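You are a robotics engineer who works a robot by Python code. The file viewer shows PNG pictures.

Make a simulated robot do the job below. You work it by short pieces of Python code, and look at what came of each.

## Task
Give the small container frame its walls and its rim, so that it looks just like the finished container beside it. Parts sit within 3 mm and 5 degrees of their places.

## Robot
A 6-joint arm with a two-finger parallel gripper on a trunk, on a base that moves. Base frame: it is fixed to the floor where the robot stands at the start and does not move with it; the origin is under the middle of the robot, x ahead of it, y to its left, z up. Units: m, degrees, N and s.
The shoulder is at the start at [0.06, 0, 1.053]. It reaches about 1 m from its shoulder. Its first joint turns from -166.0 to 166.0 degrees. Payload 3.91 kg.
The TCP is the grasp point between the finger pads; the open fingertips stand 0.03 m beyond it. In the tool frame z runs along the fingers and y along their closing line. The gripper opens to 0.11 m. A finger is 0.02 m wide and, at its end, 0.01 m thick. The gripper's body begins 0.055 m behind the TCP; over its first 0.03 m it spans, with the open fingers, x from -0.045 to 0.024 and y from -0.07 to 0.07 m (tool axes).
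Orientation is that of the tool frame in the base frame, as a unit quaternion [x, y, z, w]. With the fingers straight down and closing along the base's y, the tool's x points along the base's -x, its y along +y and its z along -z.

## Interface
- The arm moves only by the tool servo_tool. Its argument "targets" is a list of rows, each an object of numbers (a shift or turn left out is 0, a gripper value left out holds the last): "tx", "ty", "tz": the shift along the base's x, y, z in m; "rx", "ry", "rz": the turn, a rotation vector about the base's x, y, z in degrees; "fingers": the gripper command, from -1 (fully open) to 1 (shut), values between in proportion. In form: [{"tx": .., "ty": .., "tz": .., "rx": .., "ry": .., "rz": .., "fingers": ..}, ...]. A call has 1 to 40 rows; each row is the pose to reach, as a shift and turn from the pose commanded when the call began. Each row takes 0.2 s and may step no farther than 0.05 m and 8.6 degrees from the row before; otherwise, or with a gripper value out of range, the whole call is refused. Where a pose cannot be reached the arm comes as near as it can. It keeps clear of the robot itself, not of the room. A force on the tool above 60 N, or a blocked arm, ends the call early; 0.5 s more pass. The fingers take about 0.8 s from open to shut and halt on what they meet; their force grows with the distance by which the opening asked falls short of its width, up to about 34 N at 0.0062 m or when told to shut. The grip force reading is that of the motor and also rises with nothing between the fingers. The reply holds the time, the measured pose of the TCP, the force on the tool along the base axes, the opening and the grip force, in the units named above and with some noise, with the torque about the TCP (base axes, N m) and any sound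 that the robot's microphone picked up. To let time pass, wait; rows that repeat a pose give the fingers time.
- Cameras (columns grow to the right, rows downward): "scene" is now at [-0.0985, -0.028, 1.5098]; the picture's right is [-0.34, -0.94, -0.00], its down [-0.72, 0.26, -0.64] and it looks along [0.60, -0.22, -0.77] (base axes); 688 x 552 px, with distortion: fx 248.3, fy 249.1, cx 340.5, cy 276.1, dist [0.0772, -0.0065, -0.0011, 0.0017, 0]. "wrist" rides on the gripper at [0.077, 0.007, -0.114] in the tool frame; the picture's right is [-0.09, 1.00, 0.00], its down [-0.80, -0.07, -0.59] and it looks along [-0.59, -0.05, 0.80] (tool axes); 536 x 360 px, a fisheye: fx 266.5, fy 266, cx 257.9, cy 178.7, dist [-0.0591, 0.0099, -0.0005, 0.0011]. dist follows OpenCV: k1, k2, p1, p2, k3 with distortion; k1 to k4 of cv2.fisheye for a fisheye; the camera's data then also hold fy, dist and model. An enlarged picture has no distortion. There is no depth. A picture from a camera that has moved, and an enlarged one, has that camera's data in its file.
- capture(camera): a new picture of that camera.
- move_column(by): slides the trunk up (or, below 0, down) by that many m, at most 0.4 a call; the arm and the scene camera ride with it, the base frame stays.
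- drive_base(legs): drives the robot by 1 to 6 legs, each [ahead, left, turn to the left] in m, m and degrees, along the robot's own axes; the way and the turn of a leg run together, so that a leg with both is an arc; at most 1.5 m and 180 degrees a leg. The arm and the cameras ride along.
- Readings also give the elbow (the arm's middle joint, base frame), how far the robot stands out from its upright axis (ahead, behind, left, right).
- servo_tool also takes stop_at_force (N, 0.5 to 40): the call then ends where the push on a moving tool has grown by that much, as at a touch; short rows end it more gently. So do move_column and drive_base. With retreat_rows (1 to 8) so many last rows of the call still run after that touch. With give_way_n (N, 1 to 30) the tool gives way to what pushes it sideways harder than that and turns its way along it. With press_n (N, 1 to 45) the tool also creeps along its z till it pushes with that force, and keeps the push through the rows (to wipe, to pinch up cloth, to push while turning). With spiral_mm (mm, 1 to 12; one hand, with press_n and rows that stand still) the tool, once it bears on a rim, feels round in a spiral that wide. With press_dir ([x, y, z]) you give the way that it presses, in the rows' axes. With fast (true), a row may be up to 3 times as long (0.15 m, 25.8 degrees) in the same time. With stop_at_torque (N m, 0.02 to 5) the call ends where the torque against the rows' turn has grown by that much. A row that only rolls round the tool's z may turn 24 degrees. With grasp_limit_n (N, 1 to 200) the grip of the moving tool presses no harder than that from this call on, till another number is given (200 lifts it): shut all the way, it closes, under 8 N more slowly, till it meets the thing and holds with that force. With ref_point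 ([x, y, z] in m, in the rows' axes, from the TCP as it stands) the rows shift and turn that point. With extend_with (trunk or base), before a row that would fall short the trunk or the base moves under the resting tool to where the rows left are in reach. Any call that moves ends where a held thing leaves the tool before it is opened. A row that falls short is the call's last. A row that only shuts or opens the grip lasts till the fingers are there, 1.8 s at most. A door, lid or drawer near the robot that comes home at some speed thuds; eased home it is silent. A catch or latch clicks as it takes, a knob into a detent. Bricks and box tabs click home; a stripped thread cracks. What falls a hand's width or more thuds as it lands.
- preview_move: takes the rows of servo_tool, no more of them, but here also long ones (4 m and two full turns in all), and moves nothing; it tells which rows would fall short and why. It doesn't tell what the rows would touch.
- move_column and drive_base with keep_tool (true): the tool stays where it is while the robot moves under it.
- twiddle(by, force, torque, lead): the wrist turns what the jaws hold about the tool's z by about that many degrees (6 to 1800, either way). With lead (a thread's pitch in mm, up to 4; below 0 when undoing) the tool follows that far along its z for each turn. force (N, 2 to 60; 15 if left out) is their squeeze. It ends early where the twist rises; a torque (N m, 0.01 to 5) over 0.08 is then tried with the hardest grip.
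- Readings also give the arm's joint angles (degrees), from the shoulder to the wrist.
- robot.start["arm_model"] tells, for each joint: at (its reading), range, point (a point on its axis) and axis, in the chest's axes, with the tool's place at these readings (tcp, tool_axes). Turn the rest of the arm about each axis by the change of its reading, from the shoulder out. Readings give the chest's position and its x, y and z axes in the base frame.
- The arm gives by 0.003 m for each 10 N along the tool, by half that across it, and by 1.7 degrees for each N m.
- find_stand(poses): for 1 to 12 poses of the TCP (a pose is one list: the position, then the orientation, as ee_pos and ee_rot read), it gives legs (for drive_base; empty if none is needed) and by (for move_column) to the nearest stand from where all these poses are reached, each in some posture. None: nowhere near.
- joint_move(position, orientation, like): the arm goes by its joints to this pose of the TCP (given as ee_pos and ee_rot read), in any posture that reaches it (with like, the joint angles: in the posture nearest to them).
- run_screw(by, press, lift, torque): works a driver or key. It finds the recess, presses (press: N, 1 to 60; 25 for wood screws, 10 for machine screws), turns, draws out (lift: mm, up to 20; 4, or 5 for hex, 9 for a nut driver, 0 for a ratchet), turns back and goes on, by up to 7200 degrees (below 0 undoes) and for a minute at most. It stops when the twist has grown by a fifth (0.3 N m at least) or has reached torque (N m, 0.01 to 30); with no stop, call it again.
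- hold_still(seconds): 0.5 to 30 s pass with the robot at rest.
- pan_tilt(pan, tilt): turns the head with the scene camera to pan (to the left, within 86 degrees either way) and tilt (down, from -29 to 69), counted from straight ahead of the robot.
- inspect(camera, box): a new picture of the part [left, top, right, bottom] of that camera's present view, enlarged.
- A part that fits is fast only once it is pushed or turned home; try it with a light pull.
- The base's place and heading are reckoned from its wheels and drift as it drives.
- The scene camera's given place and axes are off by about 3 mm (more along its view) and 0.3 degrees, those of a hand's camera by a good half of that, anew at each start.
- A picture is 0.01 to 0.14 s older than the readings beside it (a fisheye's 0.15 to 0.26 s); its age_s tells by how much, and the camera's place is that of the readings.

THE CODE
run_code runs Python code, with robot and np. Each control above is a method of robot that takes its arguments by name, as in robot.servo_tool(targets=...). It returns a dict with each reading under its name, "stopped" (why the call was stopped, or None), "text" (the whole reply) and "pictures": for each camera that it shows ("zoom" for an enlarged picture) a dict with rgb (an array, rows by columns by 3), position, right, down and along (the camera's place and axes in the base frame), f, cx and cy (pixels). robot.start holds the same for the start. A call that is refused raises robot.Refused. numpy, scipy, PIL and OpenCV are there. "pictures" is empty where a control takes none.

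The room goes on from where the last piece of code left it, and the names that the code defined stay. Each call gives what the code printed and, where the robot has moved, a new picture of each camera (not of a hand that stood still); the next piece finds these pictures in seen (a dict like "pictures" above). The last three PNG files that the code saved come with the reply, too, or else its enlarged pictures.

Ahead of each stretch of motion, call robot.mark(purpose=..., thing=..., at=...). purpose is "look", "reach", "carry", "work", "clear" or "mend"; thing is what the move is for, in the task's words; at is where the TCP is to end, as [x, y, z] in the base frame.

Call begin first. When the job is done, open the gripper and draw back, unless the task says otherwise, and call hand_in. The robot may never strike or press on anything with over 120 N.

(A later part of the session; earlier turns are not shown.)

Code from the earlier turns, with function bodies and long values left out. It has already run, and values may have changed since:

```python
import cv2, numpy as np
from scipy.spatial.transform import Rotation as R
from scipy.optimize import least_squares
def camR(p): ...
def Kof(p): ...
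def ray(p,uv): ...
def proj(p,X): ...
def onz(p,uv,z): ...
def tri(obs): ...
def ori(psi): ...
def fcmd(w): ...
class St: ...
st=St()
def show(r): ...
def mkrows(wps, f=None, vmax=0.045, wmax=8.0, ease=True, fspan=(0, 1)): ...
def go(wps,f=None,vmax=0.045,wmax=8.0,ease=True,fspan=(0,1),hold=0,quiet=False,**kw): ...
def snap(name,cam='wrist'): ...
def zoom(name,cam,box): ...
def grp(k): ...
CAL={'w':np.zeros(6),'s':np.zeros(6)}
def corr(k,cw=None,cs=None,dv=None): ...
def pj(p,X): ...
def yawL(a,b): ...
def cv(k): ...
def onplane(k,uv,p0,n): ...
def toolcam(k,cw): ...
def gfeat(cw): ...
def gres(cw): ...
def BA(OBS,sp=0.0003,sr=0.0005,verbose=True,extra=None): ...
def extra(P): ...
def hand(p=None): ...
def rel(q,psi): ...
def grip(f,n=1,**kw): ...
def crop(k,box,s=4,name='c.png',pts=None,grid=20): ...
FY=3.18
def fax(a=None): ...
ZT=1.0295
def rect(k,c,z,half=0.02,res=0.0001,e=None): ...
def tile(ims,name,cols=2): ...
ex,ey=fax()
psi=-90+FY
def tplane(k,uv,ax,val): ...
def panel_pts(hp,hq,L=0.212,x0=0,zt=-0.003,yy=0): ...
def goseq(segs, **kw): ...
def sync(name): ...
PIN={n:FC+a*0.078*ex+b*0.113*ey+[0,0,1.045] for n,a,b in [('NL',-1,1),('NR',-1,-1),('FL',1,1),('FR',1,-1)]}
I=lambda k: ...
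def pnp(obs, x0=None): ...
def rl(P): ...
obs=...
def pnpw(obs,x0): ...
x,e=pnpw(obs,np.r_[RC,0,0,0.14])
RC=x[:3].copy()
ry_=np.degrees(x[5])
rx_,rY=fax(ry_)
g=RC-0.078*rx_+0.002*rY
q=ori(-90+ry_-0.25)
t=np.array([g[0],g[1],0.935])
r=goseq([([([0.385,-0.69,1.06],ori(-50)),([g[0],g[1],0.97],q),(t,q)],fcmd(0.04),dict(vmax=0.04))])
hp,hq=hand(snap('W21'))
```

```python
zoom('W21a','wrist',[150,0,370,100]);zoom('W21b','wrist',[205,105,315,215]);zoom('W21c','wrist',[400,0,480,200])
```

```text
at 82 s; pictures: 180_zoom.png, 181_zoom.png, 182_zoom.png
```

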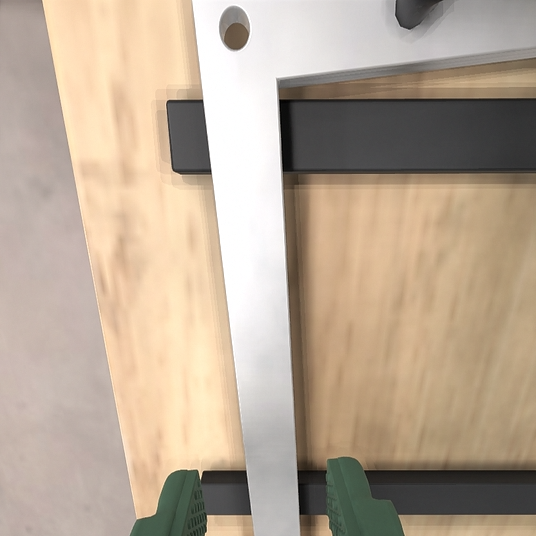

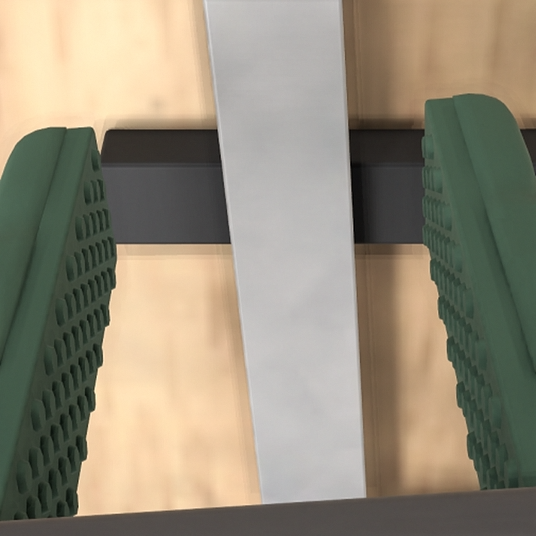

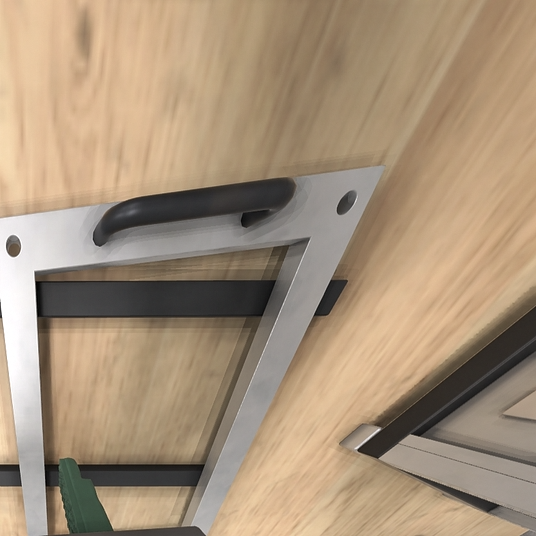

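```python
zz=0.9355-0.8785
for nm,k,uv in [('hole NL','W21a',(234,28)),('inner NL','W21a',(277,78)),('hole FL','W21c',(347,203)),('inner FL','W21c',(310,238)),('edgeL0','W21b',(204,0)),('edgeR0','W21b',(342,0)),('edgeL1','W21b',(262,502)),('edgeR1','W21b',(366,497)),('edgeL','W21a',(192,0))]: print(nm,tplane(k,uv,2,zz))
for uv in [(103,166),(226,166),(352,166),(420,166)]: print('support top near edge',tplane('W21b',uv,2,0.9355-0.867))
```

```text
hole NL [0.1154 0.0023 0.057 ]
inner NL [0.1057 0.0123 0.057 ]
hole FL [0.1156 0.1586 0.057 ]
inner FL [0.1055 0.1482 0.057 ]
edgeL0 [ 0.0168 -0.007   0.057 ]
edgeR0 [0.0152 0.0128 0.057 ]
edgeL1 [-0.0812 -0.0068  0.057 ]
edgeR1 [-0.0815  0.013   0.057 ]
edgeL [ 0.1208 -0.0073  0.057 ]
support top near edge [-0.014  -0.0277  0.0685]
support top near edge [-0.0157 -0.0073  0.0685]
support top near edge [-0.0175  0.0136  0.0685]
support top near edge [-0.0184  0.0249  0.0685]
at 82 s; pictures: none, as the robot has not moved
```

```python
d=st.R.apply([0.0024,0.0027,0.046])
r=go([(st.p+d*[1,1,0.35],st.R),(st.p+d,st.R)],vmax=0.02)
assert not r['stopped'] and abs(r['wrist_force'][2])<3
r=grip(1.0,2)
hp,hq=hand(snap('W22'));print(hp,rel(hq,-90+ry_))
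zoom('W22a','wrist',[150,0,370,100]);zoom('W22c','wrist',[400,0,480,200]);zoom('S22','scene',[395,195,485,280])
```

```text
{'stopped': None, 'time_s': 83.5, 'ee_pos': [0.3702, -0.7218, 0.8882], 'ee_rot': [0.655, 0.756, 0.0, -0.003], 'wrist_force': [1.1, 0.2, 0.0], 'moment': [0.01, -0.03, -0.02], 'grip_width': 0.0397, 'finger_force': 0.0, 'joint angles': [55.6, 60.3, 0.0, 57.8, -0.1, 62.0, 26.3], 'chest position': [0.0015, -0.1534, 1.0524]}
   joints allow a turn about the tool's z of [140.0, -190.0]
{'stopped': None, 'time_s': 84.5, 'ee_pos': [0.37, -0.7215, 0.8887], 'ee_rot': [0.655, 0.756, 0.002, 0.002], 'wrist_force': [1.4, 1.2, -0.5], 'moment': [-0.01, 0.03, 0.0], 'grip_width': 0.0198, 'finger_force': 33.9, 'joint angles': [55.7, 60.1, 0.0, 58.1, 0.2, 61.5, 26.0], 'chest position': [0.0015, -0.1532, 1.0524]}
   mean force [0.28, 0.59, 0.18]
   joints allow a turn about the tool's z of [140.0, -190.0]
[ 0.3694 -0.7216  0.8909] [ 0.1065 -0.3215  0.0399]
at 85 s; pictures: scene, wrist, 186_zoom.png, 187_zoom.png, 188_zoom.png
```

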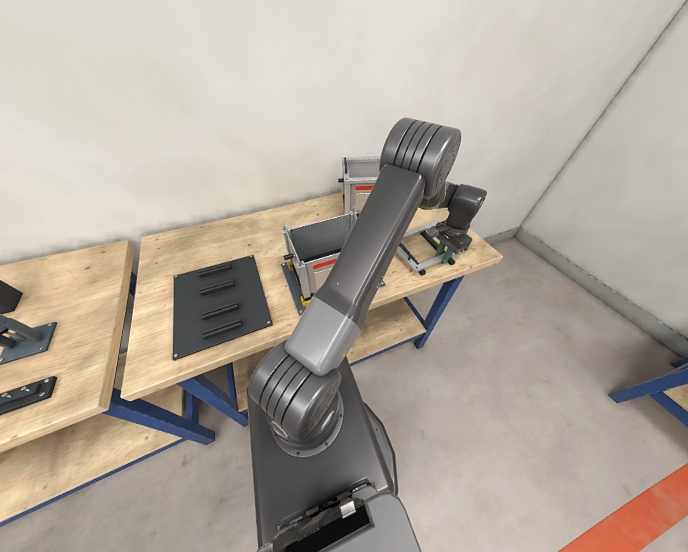

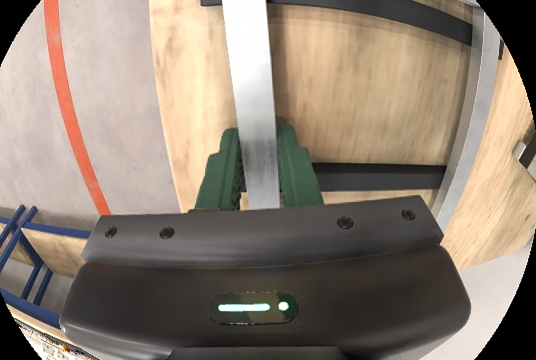

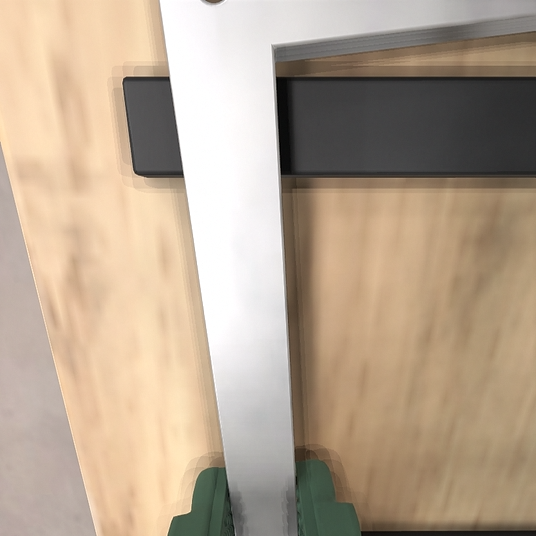

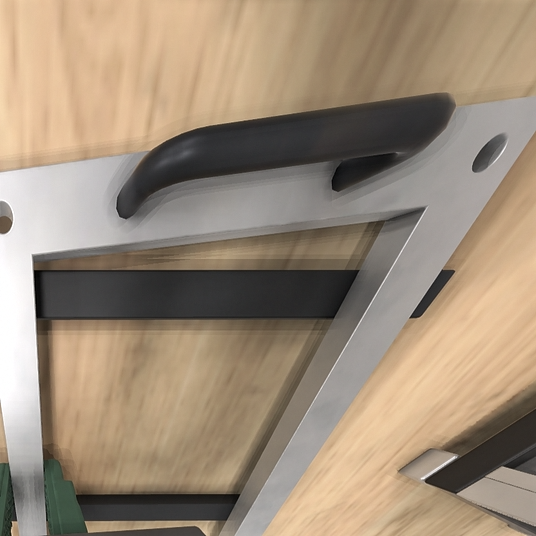

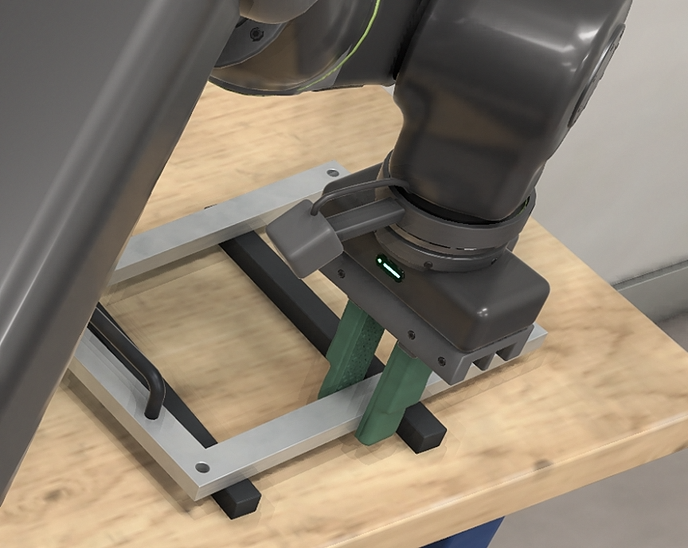

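```python
robot.mark(purpose='carry',thing='rim',at=[0.363,-0.342,1.052])
r=go([(st.p+[0,0,0.04],st.R)],vmax=0.015)
hp,hq=hand(snap('W23'));print(hp,rel(hq,-90+ry_))
zoom('W23c','wrist',[400,0,480,200]);zoom('S23','scene',[395,195,485,280])
```

```text
{'stopped': None, 'time_s': 85.7, 'ee_pos': [0.3681, -0.7214, 0.9281], 'ee_rot': [0.657, 0.754, -0.001, -0.005], 'wrist_force': [0.7, -1.1, -5.9], 'moment': [-0.04, 0.47, 0.0], 'grip_width': 0.0198, 'finger_force': 33.6, 'joint angles': [55.6, 57.2, 0.0, 57.1, -0.4, 66.0, 26.8], 'chest position': [0.0017, -0.1537, 1.0523]}
   joints allow a turn about the tool's z of [140.0, -190.0]
[ 0.368  -0.7225  0.9272] [ 0.1239  0.5694 -0.3253]
at 86 s; pictures: scene, wrist, 192_zoom.png, 193_zoom.png
```

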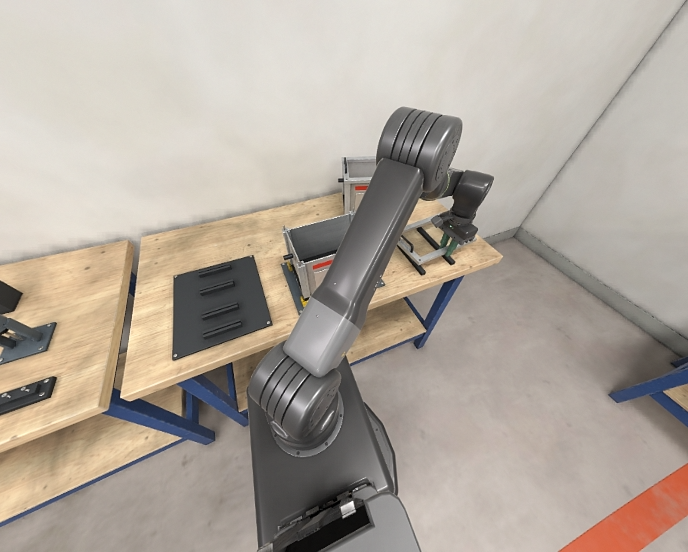

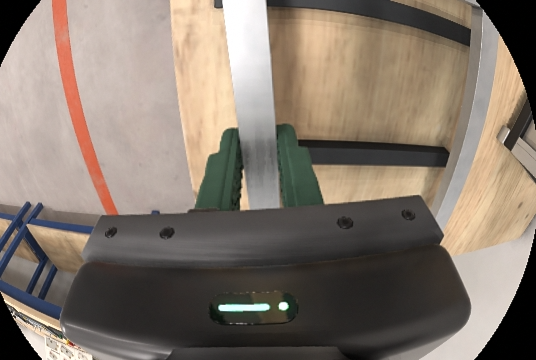

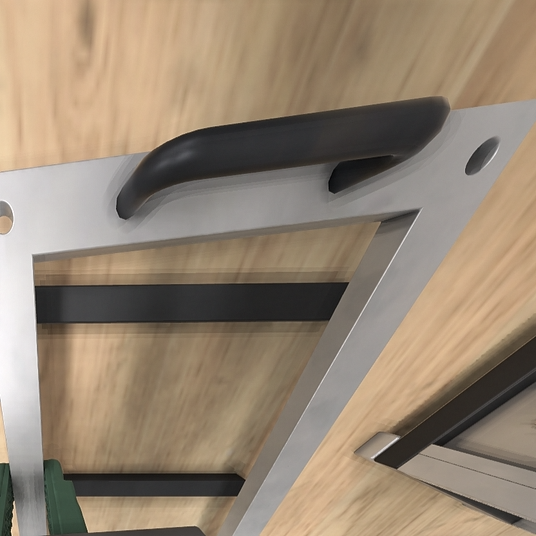

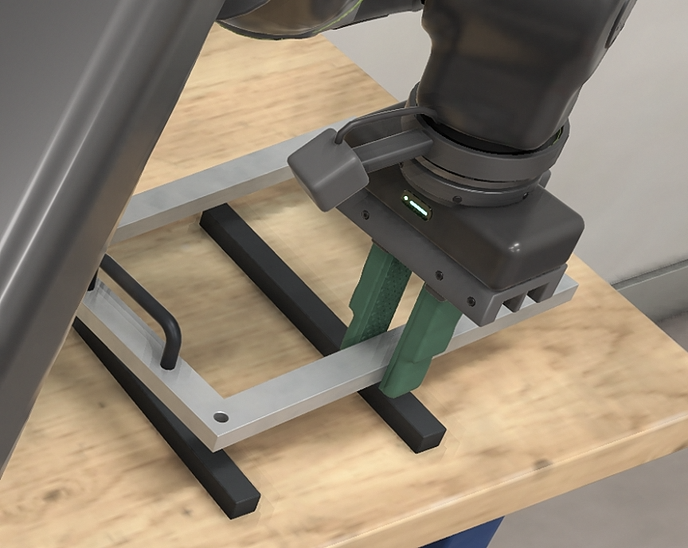

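```python
zoom('W23a','wrist',[150,0,370,100]);zoom('W23b','wrist',[205,105,315,215]);zoom('W23d','wrist',[430,20,500,220])
```

```text
at 86 s; pictures: 195_zoom.png, 196_zoom.png, 197_zoom.png
```

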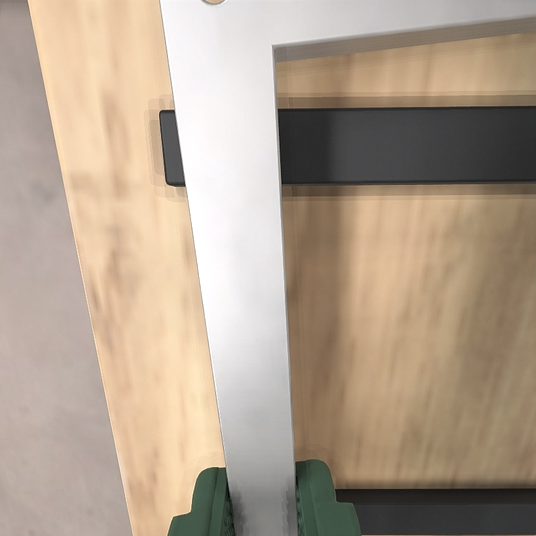

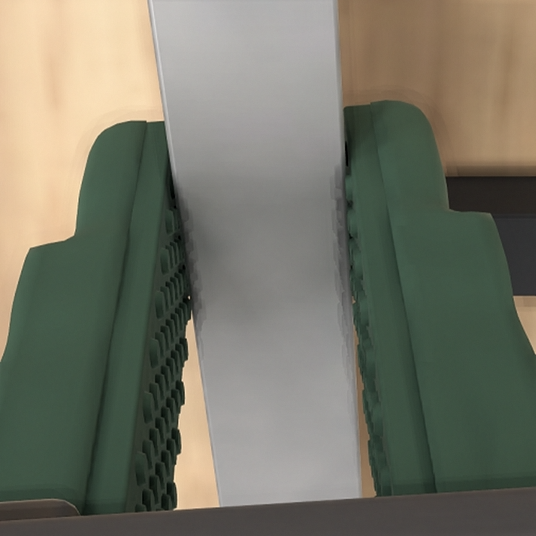

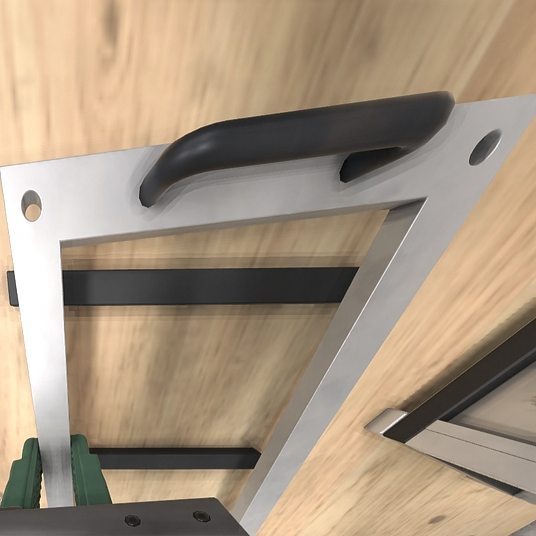

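```python
RB=ori(-90).inv()   # body axes (x far, y left, z up) -> tool axes, nominal
def fit_tool(pts,lines=(),x0=None):
    def res(x):
        q=R.from_rotvec(x[3:]);T=lambda P:RB.apply(q.apply(P)+x[:3]);e=[]
        for k,uv,P in pts:
            c=toolcam(k,CAL['w']);e+=list((pj(c,T(P))-uv)/c['f']*1000)
        for k,uv,P,Q in lines:
            c=toolcam(k,CAL['w']);o=c['position'];n=np.cross(T(P)-o,T(Q)-o);n/=np.linalg.norm(n);e.append(1000*n@ray(c,uv))
        return np.array(e)
    s=least_squares(res,np.r_[0.078,0,-0.02,0,0,0] if x0 is None else x0,x_scale=0.001);sd=np.sqrt(np.diag(np.linalg.inv(s.jac.T@s.jac)))*2
    print('t',s.x[:3],'rot',np.degrees(s.x[3:]),'sd',(sd[:3]*1e3).round(2),np.degrees(sd[3:]).round(2),'res mrad',res(s.x).round(1));return s.x
def rimfit(ka,kb,kd,hNL=(31,205),hFL=(486,147),iFL=(428,197),be=(235,498)):
    pts=[(kd,hNL,(-.078,.113,0)),(kd,hFL,(.078,.113,0)),(kd,iFL,(.068,.103,0)),(ka,(272.5,45),(-.068,.103,0))]
    L=lambda x:((x,.1,0),(x,-.1,0))
    lines=[(kb,(148,0),*L(-.088)),(kb,(219,506),*L(-.088)),(kb,(338,0),*L(-.068)),(kb,(361,497),*L(-.068)),(ka,(160,0),*L(-.088)),(kd,(253,536),*L(.088))]
    return fit_tool(pts,lines[:5])
xr=rimfit('W23a','W23b','W23d')
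c=toolcam('W23d',CAL['w']);T=lambda P,x=xr:RB.apply(R.from_rotvec(x[3:]).apply(P)+x[:3])
P=[(a,b,z) for a,z in ((.068,0),(.088,0),(.068,-.012)) for b in (0.05,0,-0.04)]
crop('W23d',(180,300,420,536),3,'t.png',pts=pj(c,T(np.array(P))))
```

```text
t [ 0.0784  0.     -0.0131] rot [ 0.7062  0.7154 -0.0019] sd [0.14 0.12 1.21] [0.68 0.33 0.07] res mrad [ 1.7 -0.3  0.2  0.4 -0.6 -1.9  3.   1.4 -1.4 -0.3 -1.8 -1.1 -2.4]
at 86 s; pictures: t.png
```

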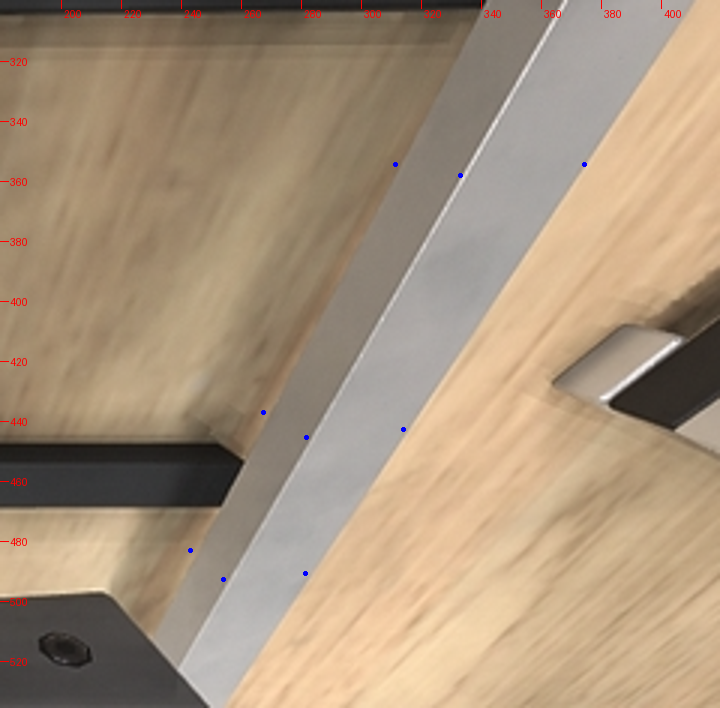

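```python
L=lambda x:((x,.1,0),(x,-.1,0))
pts=[('W23d',(31,205),(-.078,.113,0)),('W23d',(486,147),(.078,.113,0)),('W23d',(428,197),(.068,.103,0)),('W23a',(272.5,45),(-.068,.103,0))]
lines=[('W23b',(148,0),*L(-.088)),('W23b',(219,506),*L(-.088)),('W23b',(338,0),*L(-.068)),('W23b',(361,497),*L(-.068)),('W23a',(160,0),*L(-.088)),('W23d',(368.2,299.5),*L(.068)),('W23d',(239.5,521.2),*L(.068)),('W23d',(410.2,299.5),*L(.088)),('W23d',(255.5,535.2),*L(.088))]
xr=fit_tool(pts,lines)
st.p=np.array([0.3681,-0.7219,0.9277]);st.R=R.from_rotvec(np.radians([0.1,0.55,-0.3]))*ori(-90+ry_)   # as it stands, loaded
q=R.from_rotvec(-xr[4]*ey)*ori(psi)
tgt=np.array([0.3648,-0.3383,1.078]);p=st.p
wp=[([p[0],p[1],1.04],R.from_euler('z',-1,degrees=True)*st.R),([p[0],p[1]+0.04,1.095],R.from_euler('z',-2,degrees=True)*st.R),(tgt+[0,-0.02,0.02],q),(tgt,q)]
r=goseq([(wp,None,dict(vmax=0.03))])
hp,hq=hand(snap('W24'));print(hp,hp-tgt,rel(hq,psi));snap('S24','scene')
zoom('W24d','wrist',[430,20,500,220]);zoom('W24a','wrist',[150,0,370,100]);zoom('S24a','scene',[275,190,395,310])
```

```text
t [ 0.0784  0.     -0.0119] rot [0.0359 0.6729 0.0038] sd [0.14 0.12 0.41] [0.15 0.3  0.07] res mrad [ 1.9  0.2 -1.   0.4  0.2 -2.6  3.   1.1 -2.  -1.3 -1.5 -0.6 -2.2  0.1  0.7  3.3 -2.1]
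{'stopped': None, 'time_s': 90.5, 'ee_pos': [0.3652, -0.3382, 1.079], 'ee_rot': [0.687, 0.727, 0.006, 0.009], 'wrist_force': [-0.5, -0.1, -5.8], 'moment': [0.01, 0.53, 0.03], 'grip_width': 0.0198, 'finger_force': 35.0, 'joint angles': [20.8, 12.2, 0.0, 103.0, 0.2, 63.6, 65.7], 'chest position': [0.001, -0.1533, 1.0536]}
   joints allow a turn about the tool's z of [100.0, -230.0]
[ 0.3646 -0.3386  1.0808] [-0.0002 -0.0003  0.0028] [-0.1838 -1.1517  0.1388]
at 91 s; pictures: scene, wrist, 202_zoom.png, 203_zoom.png, 204_zoom.png
```

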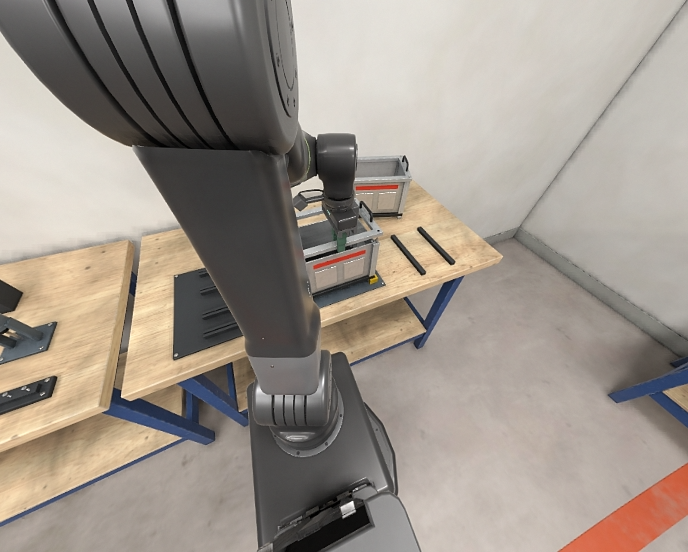

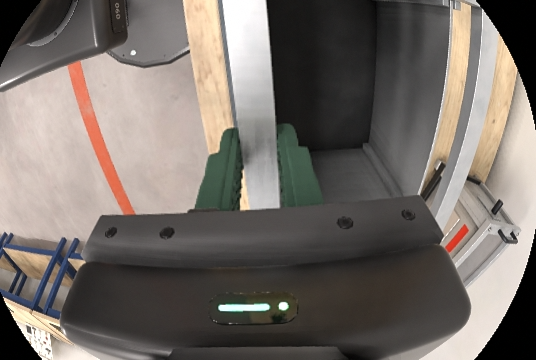

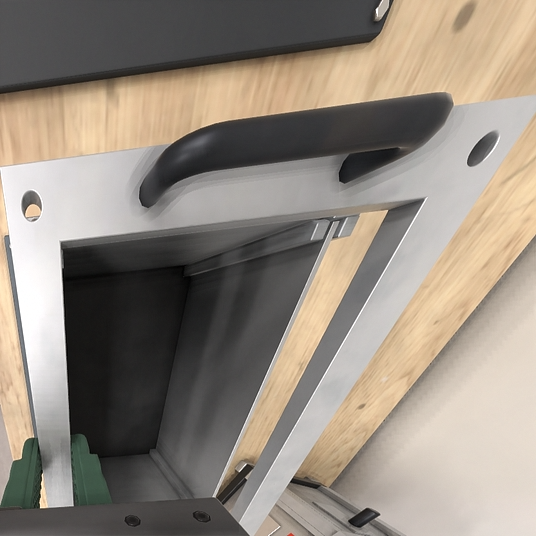

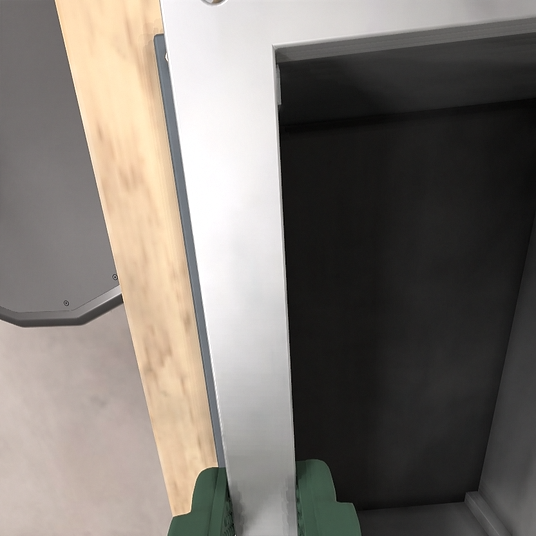

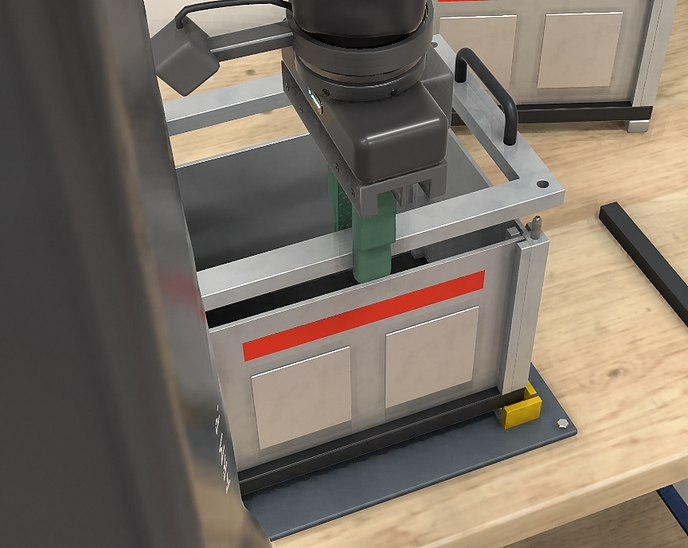

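```python
zoom('W24e','wrist',[355,0,475,40]);zoom('W24f','wrist',[350,125,425,205]);zoom('S24b','scene',[355,208,393,246]);zoom('W24g','wrist',[205,0,300,40]);zoom('W24b','wrist',[205,105,315,215])
tile([I('W24e'),I('W24f'),I('W24g'),I('W24b')],'a.png');I('S24b').save('b.png')
tile([crop('W24d',(170,200,370,300),5,None),crop('W24a',(140,10,340,140),5,None)],'c.png',1)
```

```text
at 91 s; pictures: a.png, b.png, c.png
```

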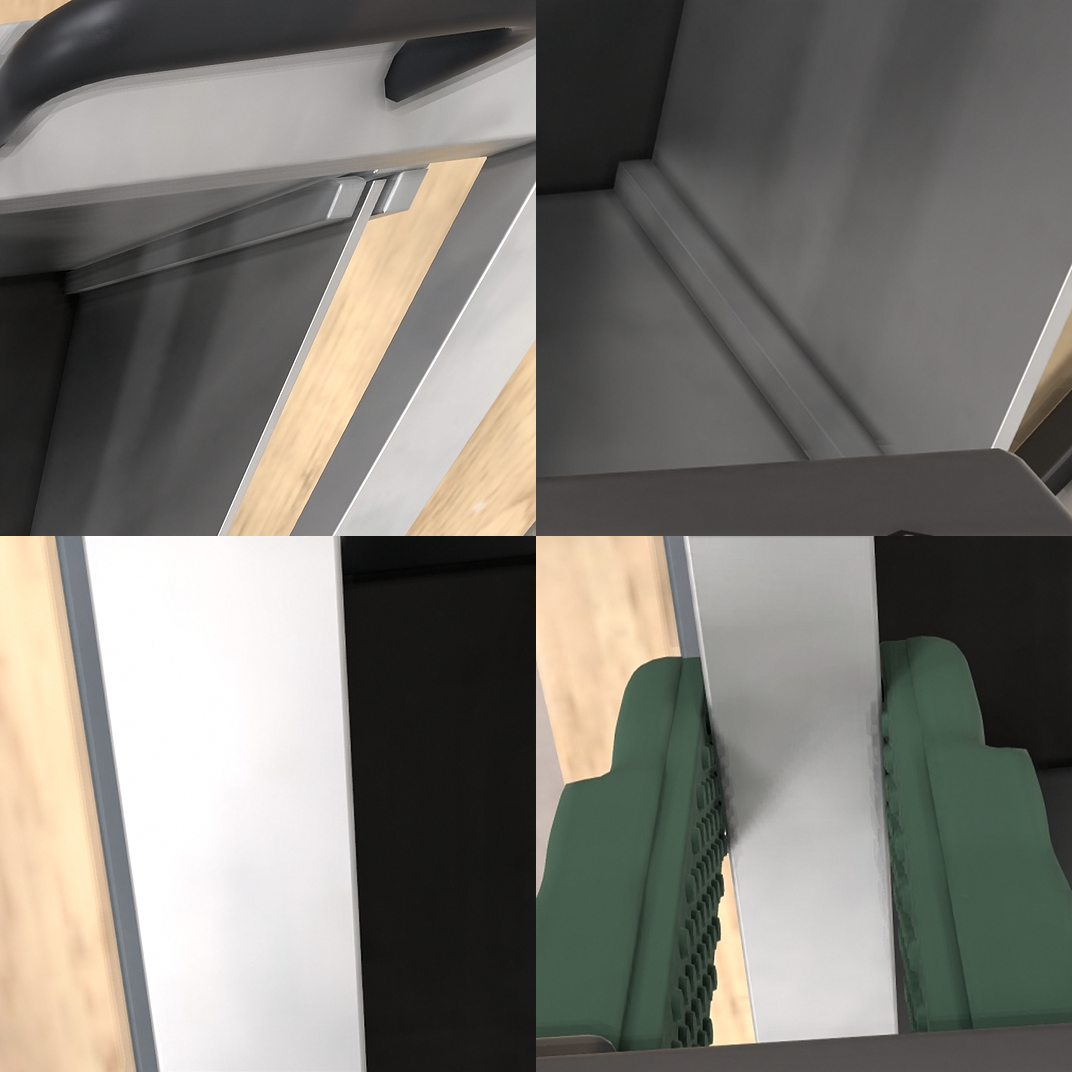

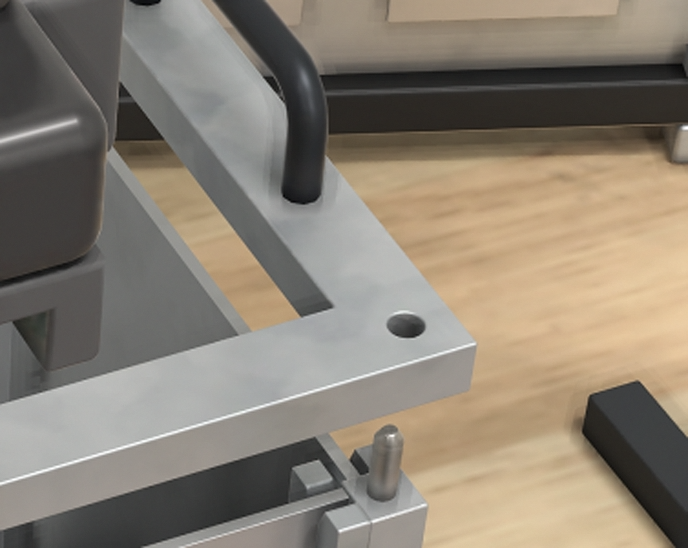

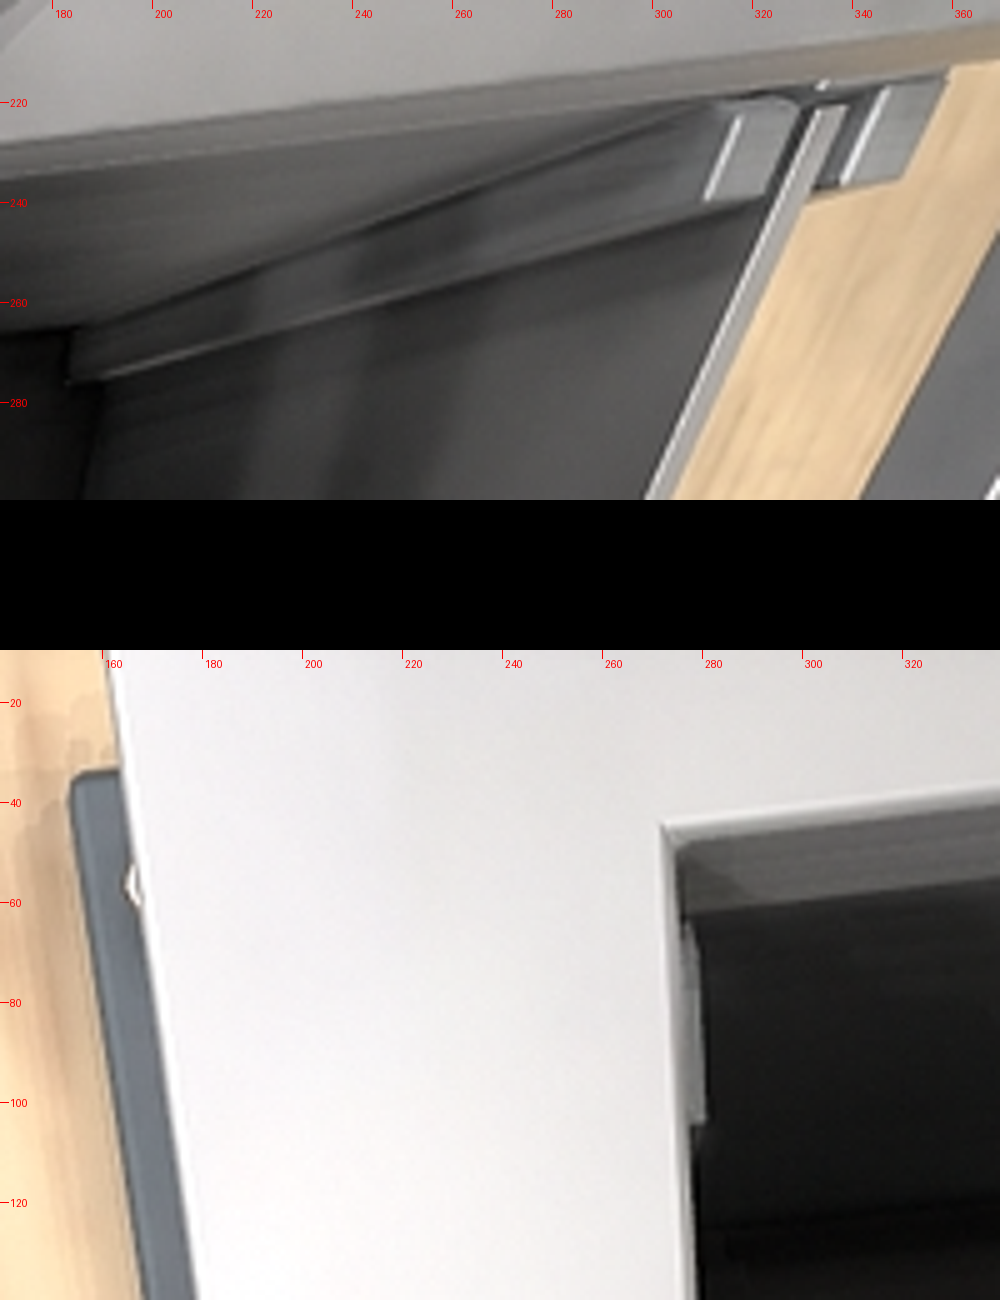

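```python
pts=[('W24d',(31,205),(-.078,.113,0)),('W24d',(484,148),(.078,.113,0)),('W24d',(426,197.5),(.068,.103,0)),('W24a',(272.5,45),(-.068,.103,0))]
lines=[('W24b',(148,0),*L(-.088)),('W24b',(219,506),*L(-.088)),('W24b',(338,0),*L(-.068)),('W24b',(361,497),*L(-.068)),('W24a',(160,0),*L(-.088)),('W24d',(366.5,299.5),*L(.068)),('W24e',(335,535),*L(.068)),('W24e',(408,535),*L(.088))]
def fit_tool(pts,lines=(),x0=None,prior=None):
    def res(x):
        q=R.from_rotvec(x[3:]);T=lambda P:RB.apply(q.apply(P)+x[:3]);e=[]
        for k,uv,P in pts:
            c=toolcam(k,CAL['w']);e+=list((pj(c,T(P))-uv)/c['f']*1000)
        for k,uv,P,Q in lines:
            c=toolcam(k,CAL['w']);o=c['position'];n=np.cross(T(P)-o,T(Q)-o);n/=np.linalg.norm(n);e.append(1000*n@ray(c,uv))
        if prior: e+=list(prior(x))
        return np.array(e)
    s=least_squares(res,np.r_[0.078,0,-0.02,0,0,0] if x0 is None else x0,x_scale=0.001);sd=np.sqrt(np.diag(np.linalg.inv(s.jac.T@s.jac)))*2
    print('t',s.x[:3],'rot',np.degrees(s.x[3:]),'sd',(sd[:3]*1e3).round(2),np.degrees(sd[3:]).round(2),'res mrad',res(s.x).round(1));return s.x
xr=fit_tool(pts,lines,prior=lambda x:[2*np.degrees(x[3])/0.1])
fp=[('W24e',(328,220),(.065,.10,0)),('W24e',(409,207),(.085,.10,0)),('W24e',(65,294),(.065,.10,-.141)),('W24f',(85,162),(.065,-.10,-.141)),('W24a',(280.5,104.3),(-.065,.10,0))]
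fl=[('W24f',(463,449),(.075,.1,-.001),(.075,-.1,-.001)),('W24f',(535,273),(.075,.1,-.001),(.075,-.1,-.001)),('W24e',(225,535),(.075,.1,-.001),(.075,-.1,-.001)),('W24f',(305,458),(.065,-.1,0),(.065,-.1,-.14))]
xf=fit_tool(fp,fl,np.r_[0.078,0,-0.05,0,0.02,0])
qf=R.from_rotvec(xf[3:]);qr=R.from_rotvec(xr[3:])
for n_,a,b in [('NL',-1,1),('NR',-1,-1),('FL',1,1),('FR',1,-1)]:
    P=np.array([a*.078,b*.113,-0.012]);print(n_,(qf.inv().apply(qr.apply(P)+xr[:3]-xf[:3])-[P[0],P[1],0])*1e3)
print('rim rot in frame',np.degrees((qf.inv()*qr).as_rotvec()))
ztop=ZT+qf.inv().apply(qr.apply([-.078,-.113,0])+xr[:3]-xf[:3])[2]
a=onz(cv('S24b'),(406,324),ztop);b=onz(cv('S24b'),(389,430),1.045);c_=onz(cv('S24b'),(427,506),ZT)+0.007*(ex+ey);d_=onz(cv('S24b'),(476,344),ztop)+0.01*(ex+ey)
print(ztop,a,d_,b,c_,'hole-pin',((a-b)@ex)*1e3,((a-b)@ey)*1e3)
```

```text
t [ 0.0784  0.     -0.0121] rot [-0.0137  0.7635 -0.022 ] sd [0.14 0.11 0.43] [0.09 0.29 0.07] res mrad [ 2.1  0.5 -1.4  0.2  2.  -2.   3.   1.3 -2.1 -1.6 -1.8 -1.  -2.   1.3 -2.3 -1.4 -0.3]
t [ 0.0775  0.     -0.0531] rot [ 0.2216  0.6147 -0.0614] sd [0.26 0.13 0.36] [0.11 0.17 0.08] res mrad [-1.8 -3.3  2.6  4.4 -1.2  0.8  1.3 -2.  -0.6 -0.6 -0.   2.8 -3.4 -0.9]
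NL [ 0.3287  0.0721 28.6994]
NR [ 0.4792  0.074  29.6285]
FL [ 0.3282  0.1742 28.2943]
FR [ 0.4786  0.1762 29.2233]
rim rot in frame [-0.2356  0.1487  0.0378]
1.0711283347401261 [ 0.3715 -0.4517  1.0711] [ 0.3713 -0.4511  1.0711] [ 0.3715 -0.4513  1.045 ] [ 0.3707 -0.4505  1.0295] hole-pin 0.016594398371516356 -0.4207269714981055
at 91 s; pictures: none, as the robot has not moved
```

```python
p1=st.p-0.0003*ex;q1=R.from_rotvec(np.radians(0.15)*ex)*st.R
r=go([(p1+[0,0,-0.004],q1),(p1+[0,0,-0.034],q1)],vmax=0.004,ease=False,stop_at_force=11)
hp,hq=hand(snap('W25'));print(hp,rel(hq,psi));snap('S25','scene')
zoom('W25d','wrist',[430,20,500,220]);zoom('S25b','scene',[355,212,393,250]);zoom('S25a','scene',[275,190,395,310])
```

```text
{'stopped': "stopped in row 9: the force on the tool changed by as much as was asked; the commanded pose now lies on the row's line, as far along as the tool got", 'time_s': 93.0, 'ee_pos': [0.3647, -0.3378, 1.0514], 'ee_rot': [0.686, 0.727, 0.008, 0.009], 'wrist_force': [-1.0, 1.3, -4.4], 'moment': [0.08, 0.53, -0.04], 'grip_width': 0.0198, 'finger_force': 33.7, 'joint angles': [21.0, 14.5, 0.0, 105.7, 0.6, 58.4, 65.4], 'chest position': [0.0009, -0.153, 1.0535]}
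   joints allow a turn about the tool's z of [100.0, -230.0]
   stopped in row 9 the force on the tool changed by as much as was asked; the commanded pose now lies on the row's line, as far along as the tool got
[ 0.3645 -0.3378  1.053 ] [-0.0583 -1.5474  0.0852]
at 93 s; pictures: scene, wrist, 214_zoom.png, 215_zoom.png, 216_zoom.png
```

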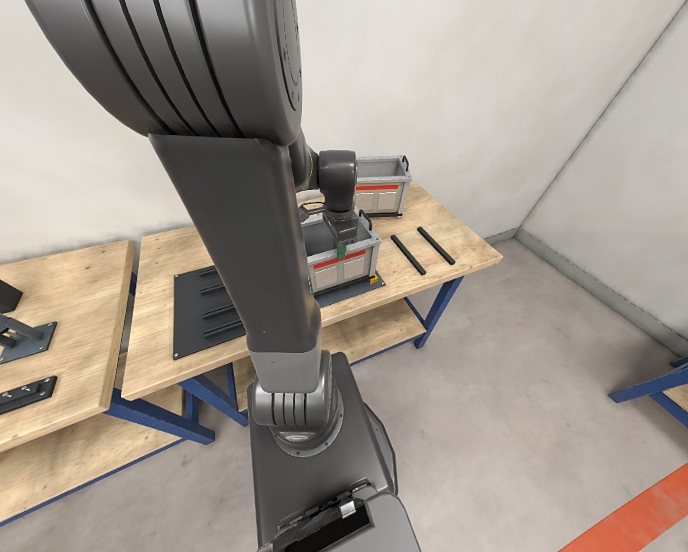

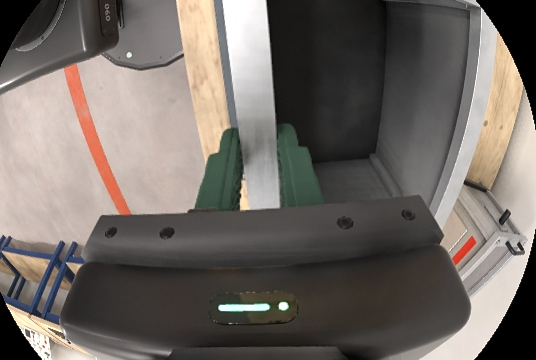

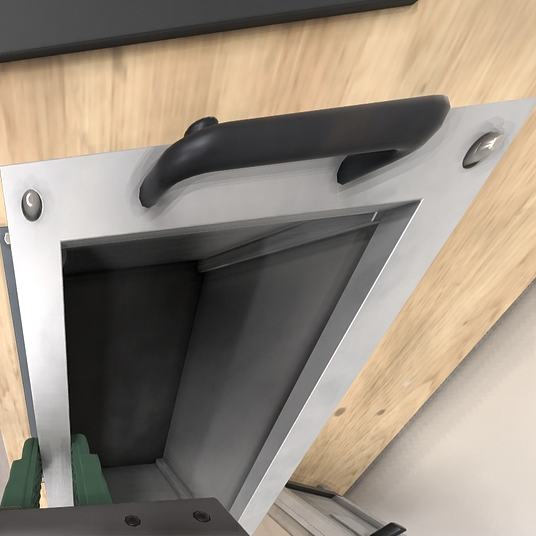

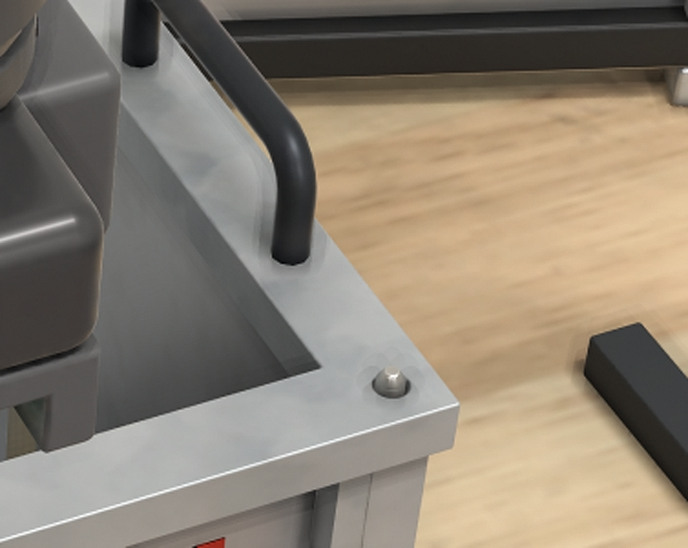

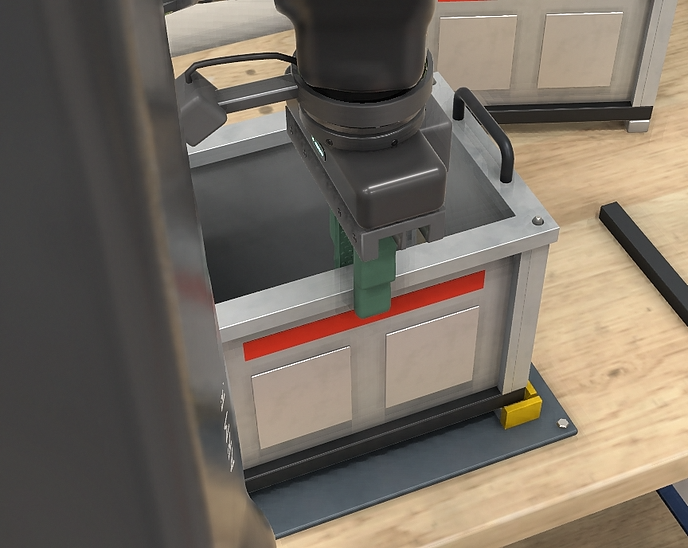

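```python
st.p=np.array([0.3646,-0.3378,1.052]);st.R=R.from_rotvec(np.radians([0,-2.0,0]))*ori(psi)
robot.mark(purpose='clear',thing='rim',at=[0.40,-0.10,1.22])
r=grip(fcmd(0.05))
p=st.p
r=goseq([([([p[0],p[1],1.12],st.R),([0.37,-0.30,1.17],ori(psi)),([0.40,-0.10,1.22],ori(psi))],-1.0,dict(vmax=0.04,fspan=(0.3,1)))])
snap('S26','scene');snap('W26')
zoom('S26a','scene',[272,200,392,315]);zoom('S26f','scene',[330,145,425,228]);zoom('W26a','wrist',[160,90,360,215])
```

```text
{'stopped': None, 'time_s': 93.8, 'ee_pos': [0.3651, -0.3383, 1.0511], 'ee_rot': [0.687, 0.726, 0.008, 0.009], 'wrist_force': [-0.3, -0.6, -0.1], 'moment': [-0.01, 0.01, 0.04], 'grip_width': 0.0497, 'finger_force': 0.1, 'joint angles': [21.0, 14.7, 0.0, 105.6, 0.6, 58.4, 65.4], 'chest position': [0.0006, -0.1531, 1.0537]}
   mean force [-0.61, 1.29, -1.09]
   joints allow a turn about the tool's z of [100.0, -230.0]
{'stopped': None, 'time_s': 96.3, 'ee_pos': [0.3996, -0.1016, 1.2185], 'ee_rot': [0.687, 0.727, -0.006, -0.003], 'wrist_force': [-0.1, -0.8, 0.4], 'moment': [0.01, 0.0, 0.03], 'grip_width': 0.1098, 'finger_force': 0.1, 'joint angles': [-19.6, 4.2, 0.0, 87.9, 0.0, 88.6, 106.3], 'chest position': [0.0003, -0.153, 1.0542]}
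   joints allow a turn about the tool's z of [60.0, -270.0]
at 96 s; pictures: scene, wrist, 223_zoom.png, 224_zoom.png, 225_zoom.png
```

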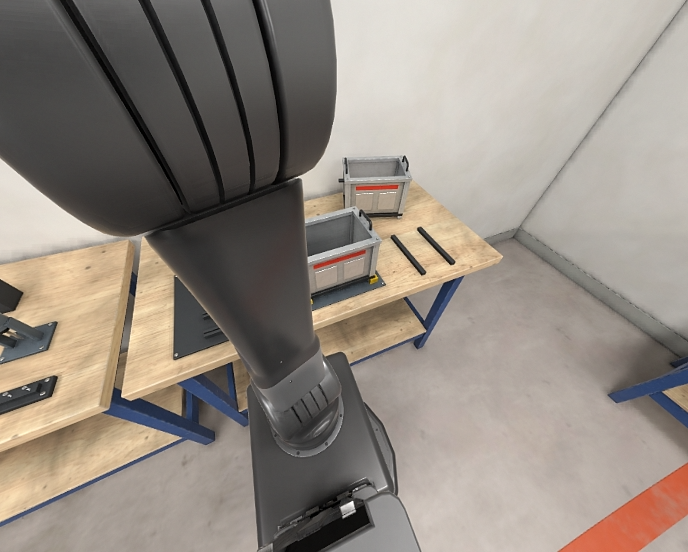

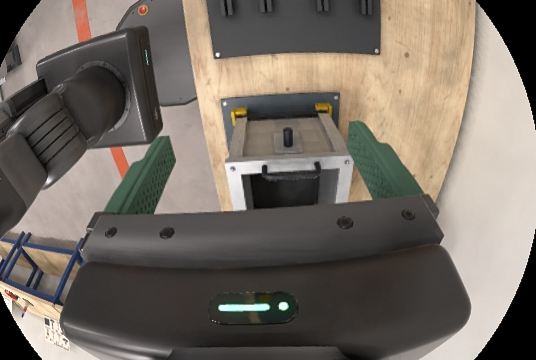

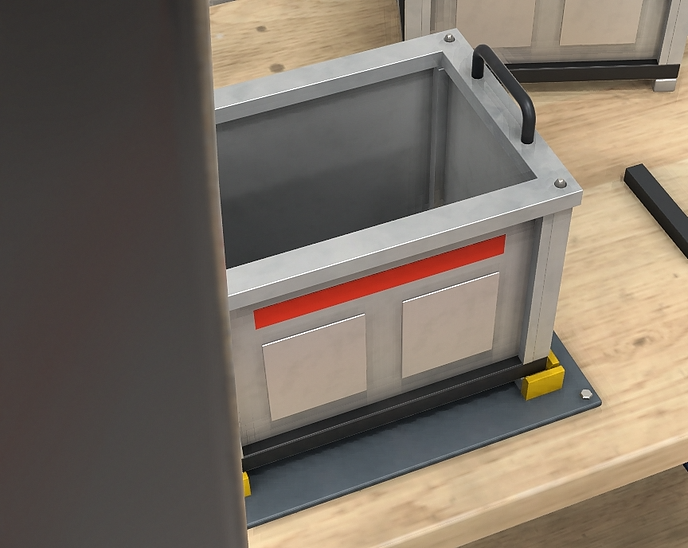

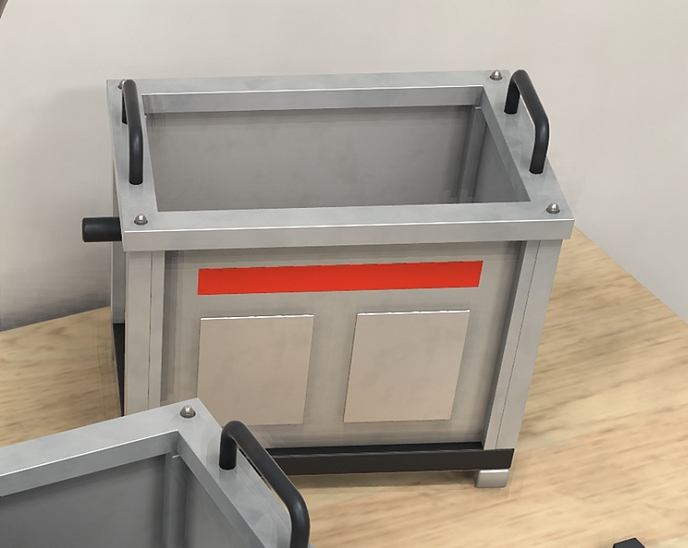

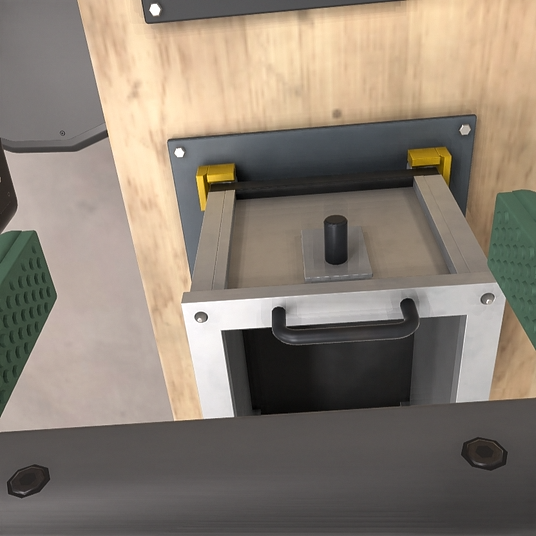

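```python
zoom('W26l','wrist',[218,140,262,184]);zoom('W26r','wrist',[318,134,362,178]);zoom('S26c','scene',[345,203,390,253])
tile([I('W26l'),I('W26r')],'a.png');I('S26c').save('b.png')
obs=[('S2fin',(180,244),(-.078,.113,0)),('S2fin',(547,234),(-.078,-.113,0)),('S2fin',(142,127),(.078,.113,0)),('S2fin',(476,119),(.078,-.113,0)),('W6d',(272,276),(-.078,.113,0)),('W6d',(461,323),(.078,.113,0)),('W14fin',(112,269),(-.078,-.113,0)),('W14fin',(185,377),(.078,-.113,0))]
x,e=pnpw(obs,np.array([0.72,-0.6,1.04,0,0,-0.3]));print(x[:3],np.degrees(x[3:]),e.round(1))
Tf=lambda P:R.from_rotvec(x[3:]).apply(P)+x[:3]
z0=-0.0165
plate=[(a,-0.106,z0-b) for a in (-.02,0,.02) for b in (0.015,0.025,0.035)]+[(0,-0.078,z0-0.028)]
tile([crop('S2finR',(240,90,540,340),2,None,pts=pj(cv('S2finR'),Tf(np.array(plate)))),crop('W14fin',(100,240,300,400),3,None,pts=pj(cv('W14fin'),Tf(np.array(plate))))],'c.png')
```

```text
[ 0.7431 -0.611   1.0426] [ -0.171    0.1777 -16.9753] [-2.7  0.9  0.6  0.2 -1.2  2.  -0.3  0.9 -0.6  2.1  0.2  3.2 -0.2  0.4  0.4  1. ]
at 96 s; pictures: a.png, b.png, c.png
```

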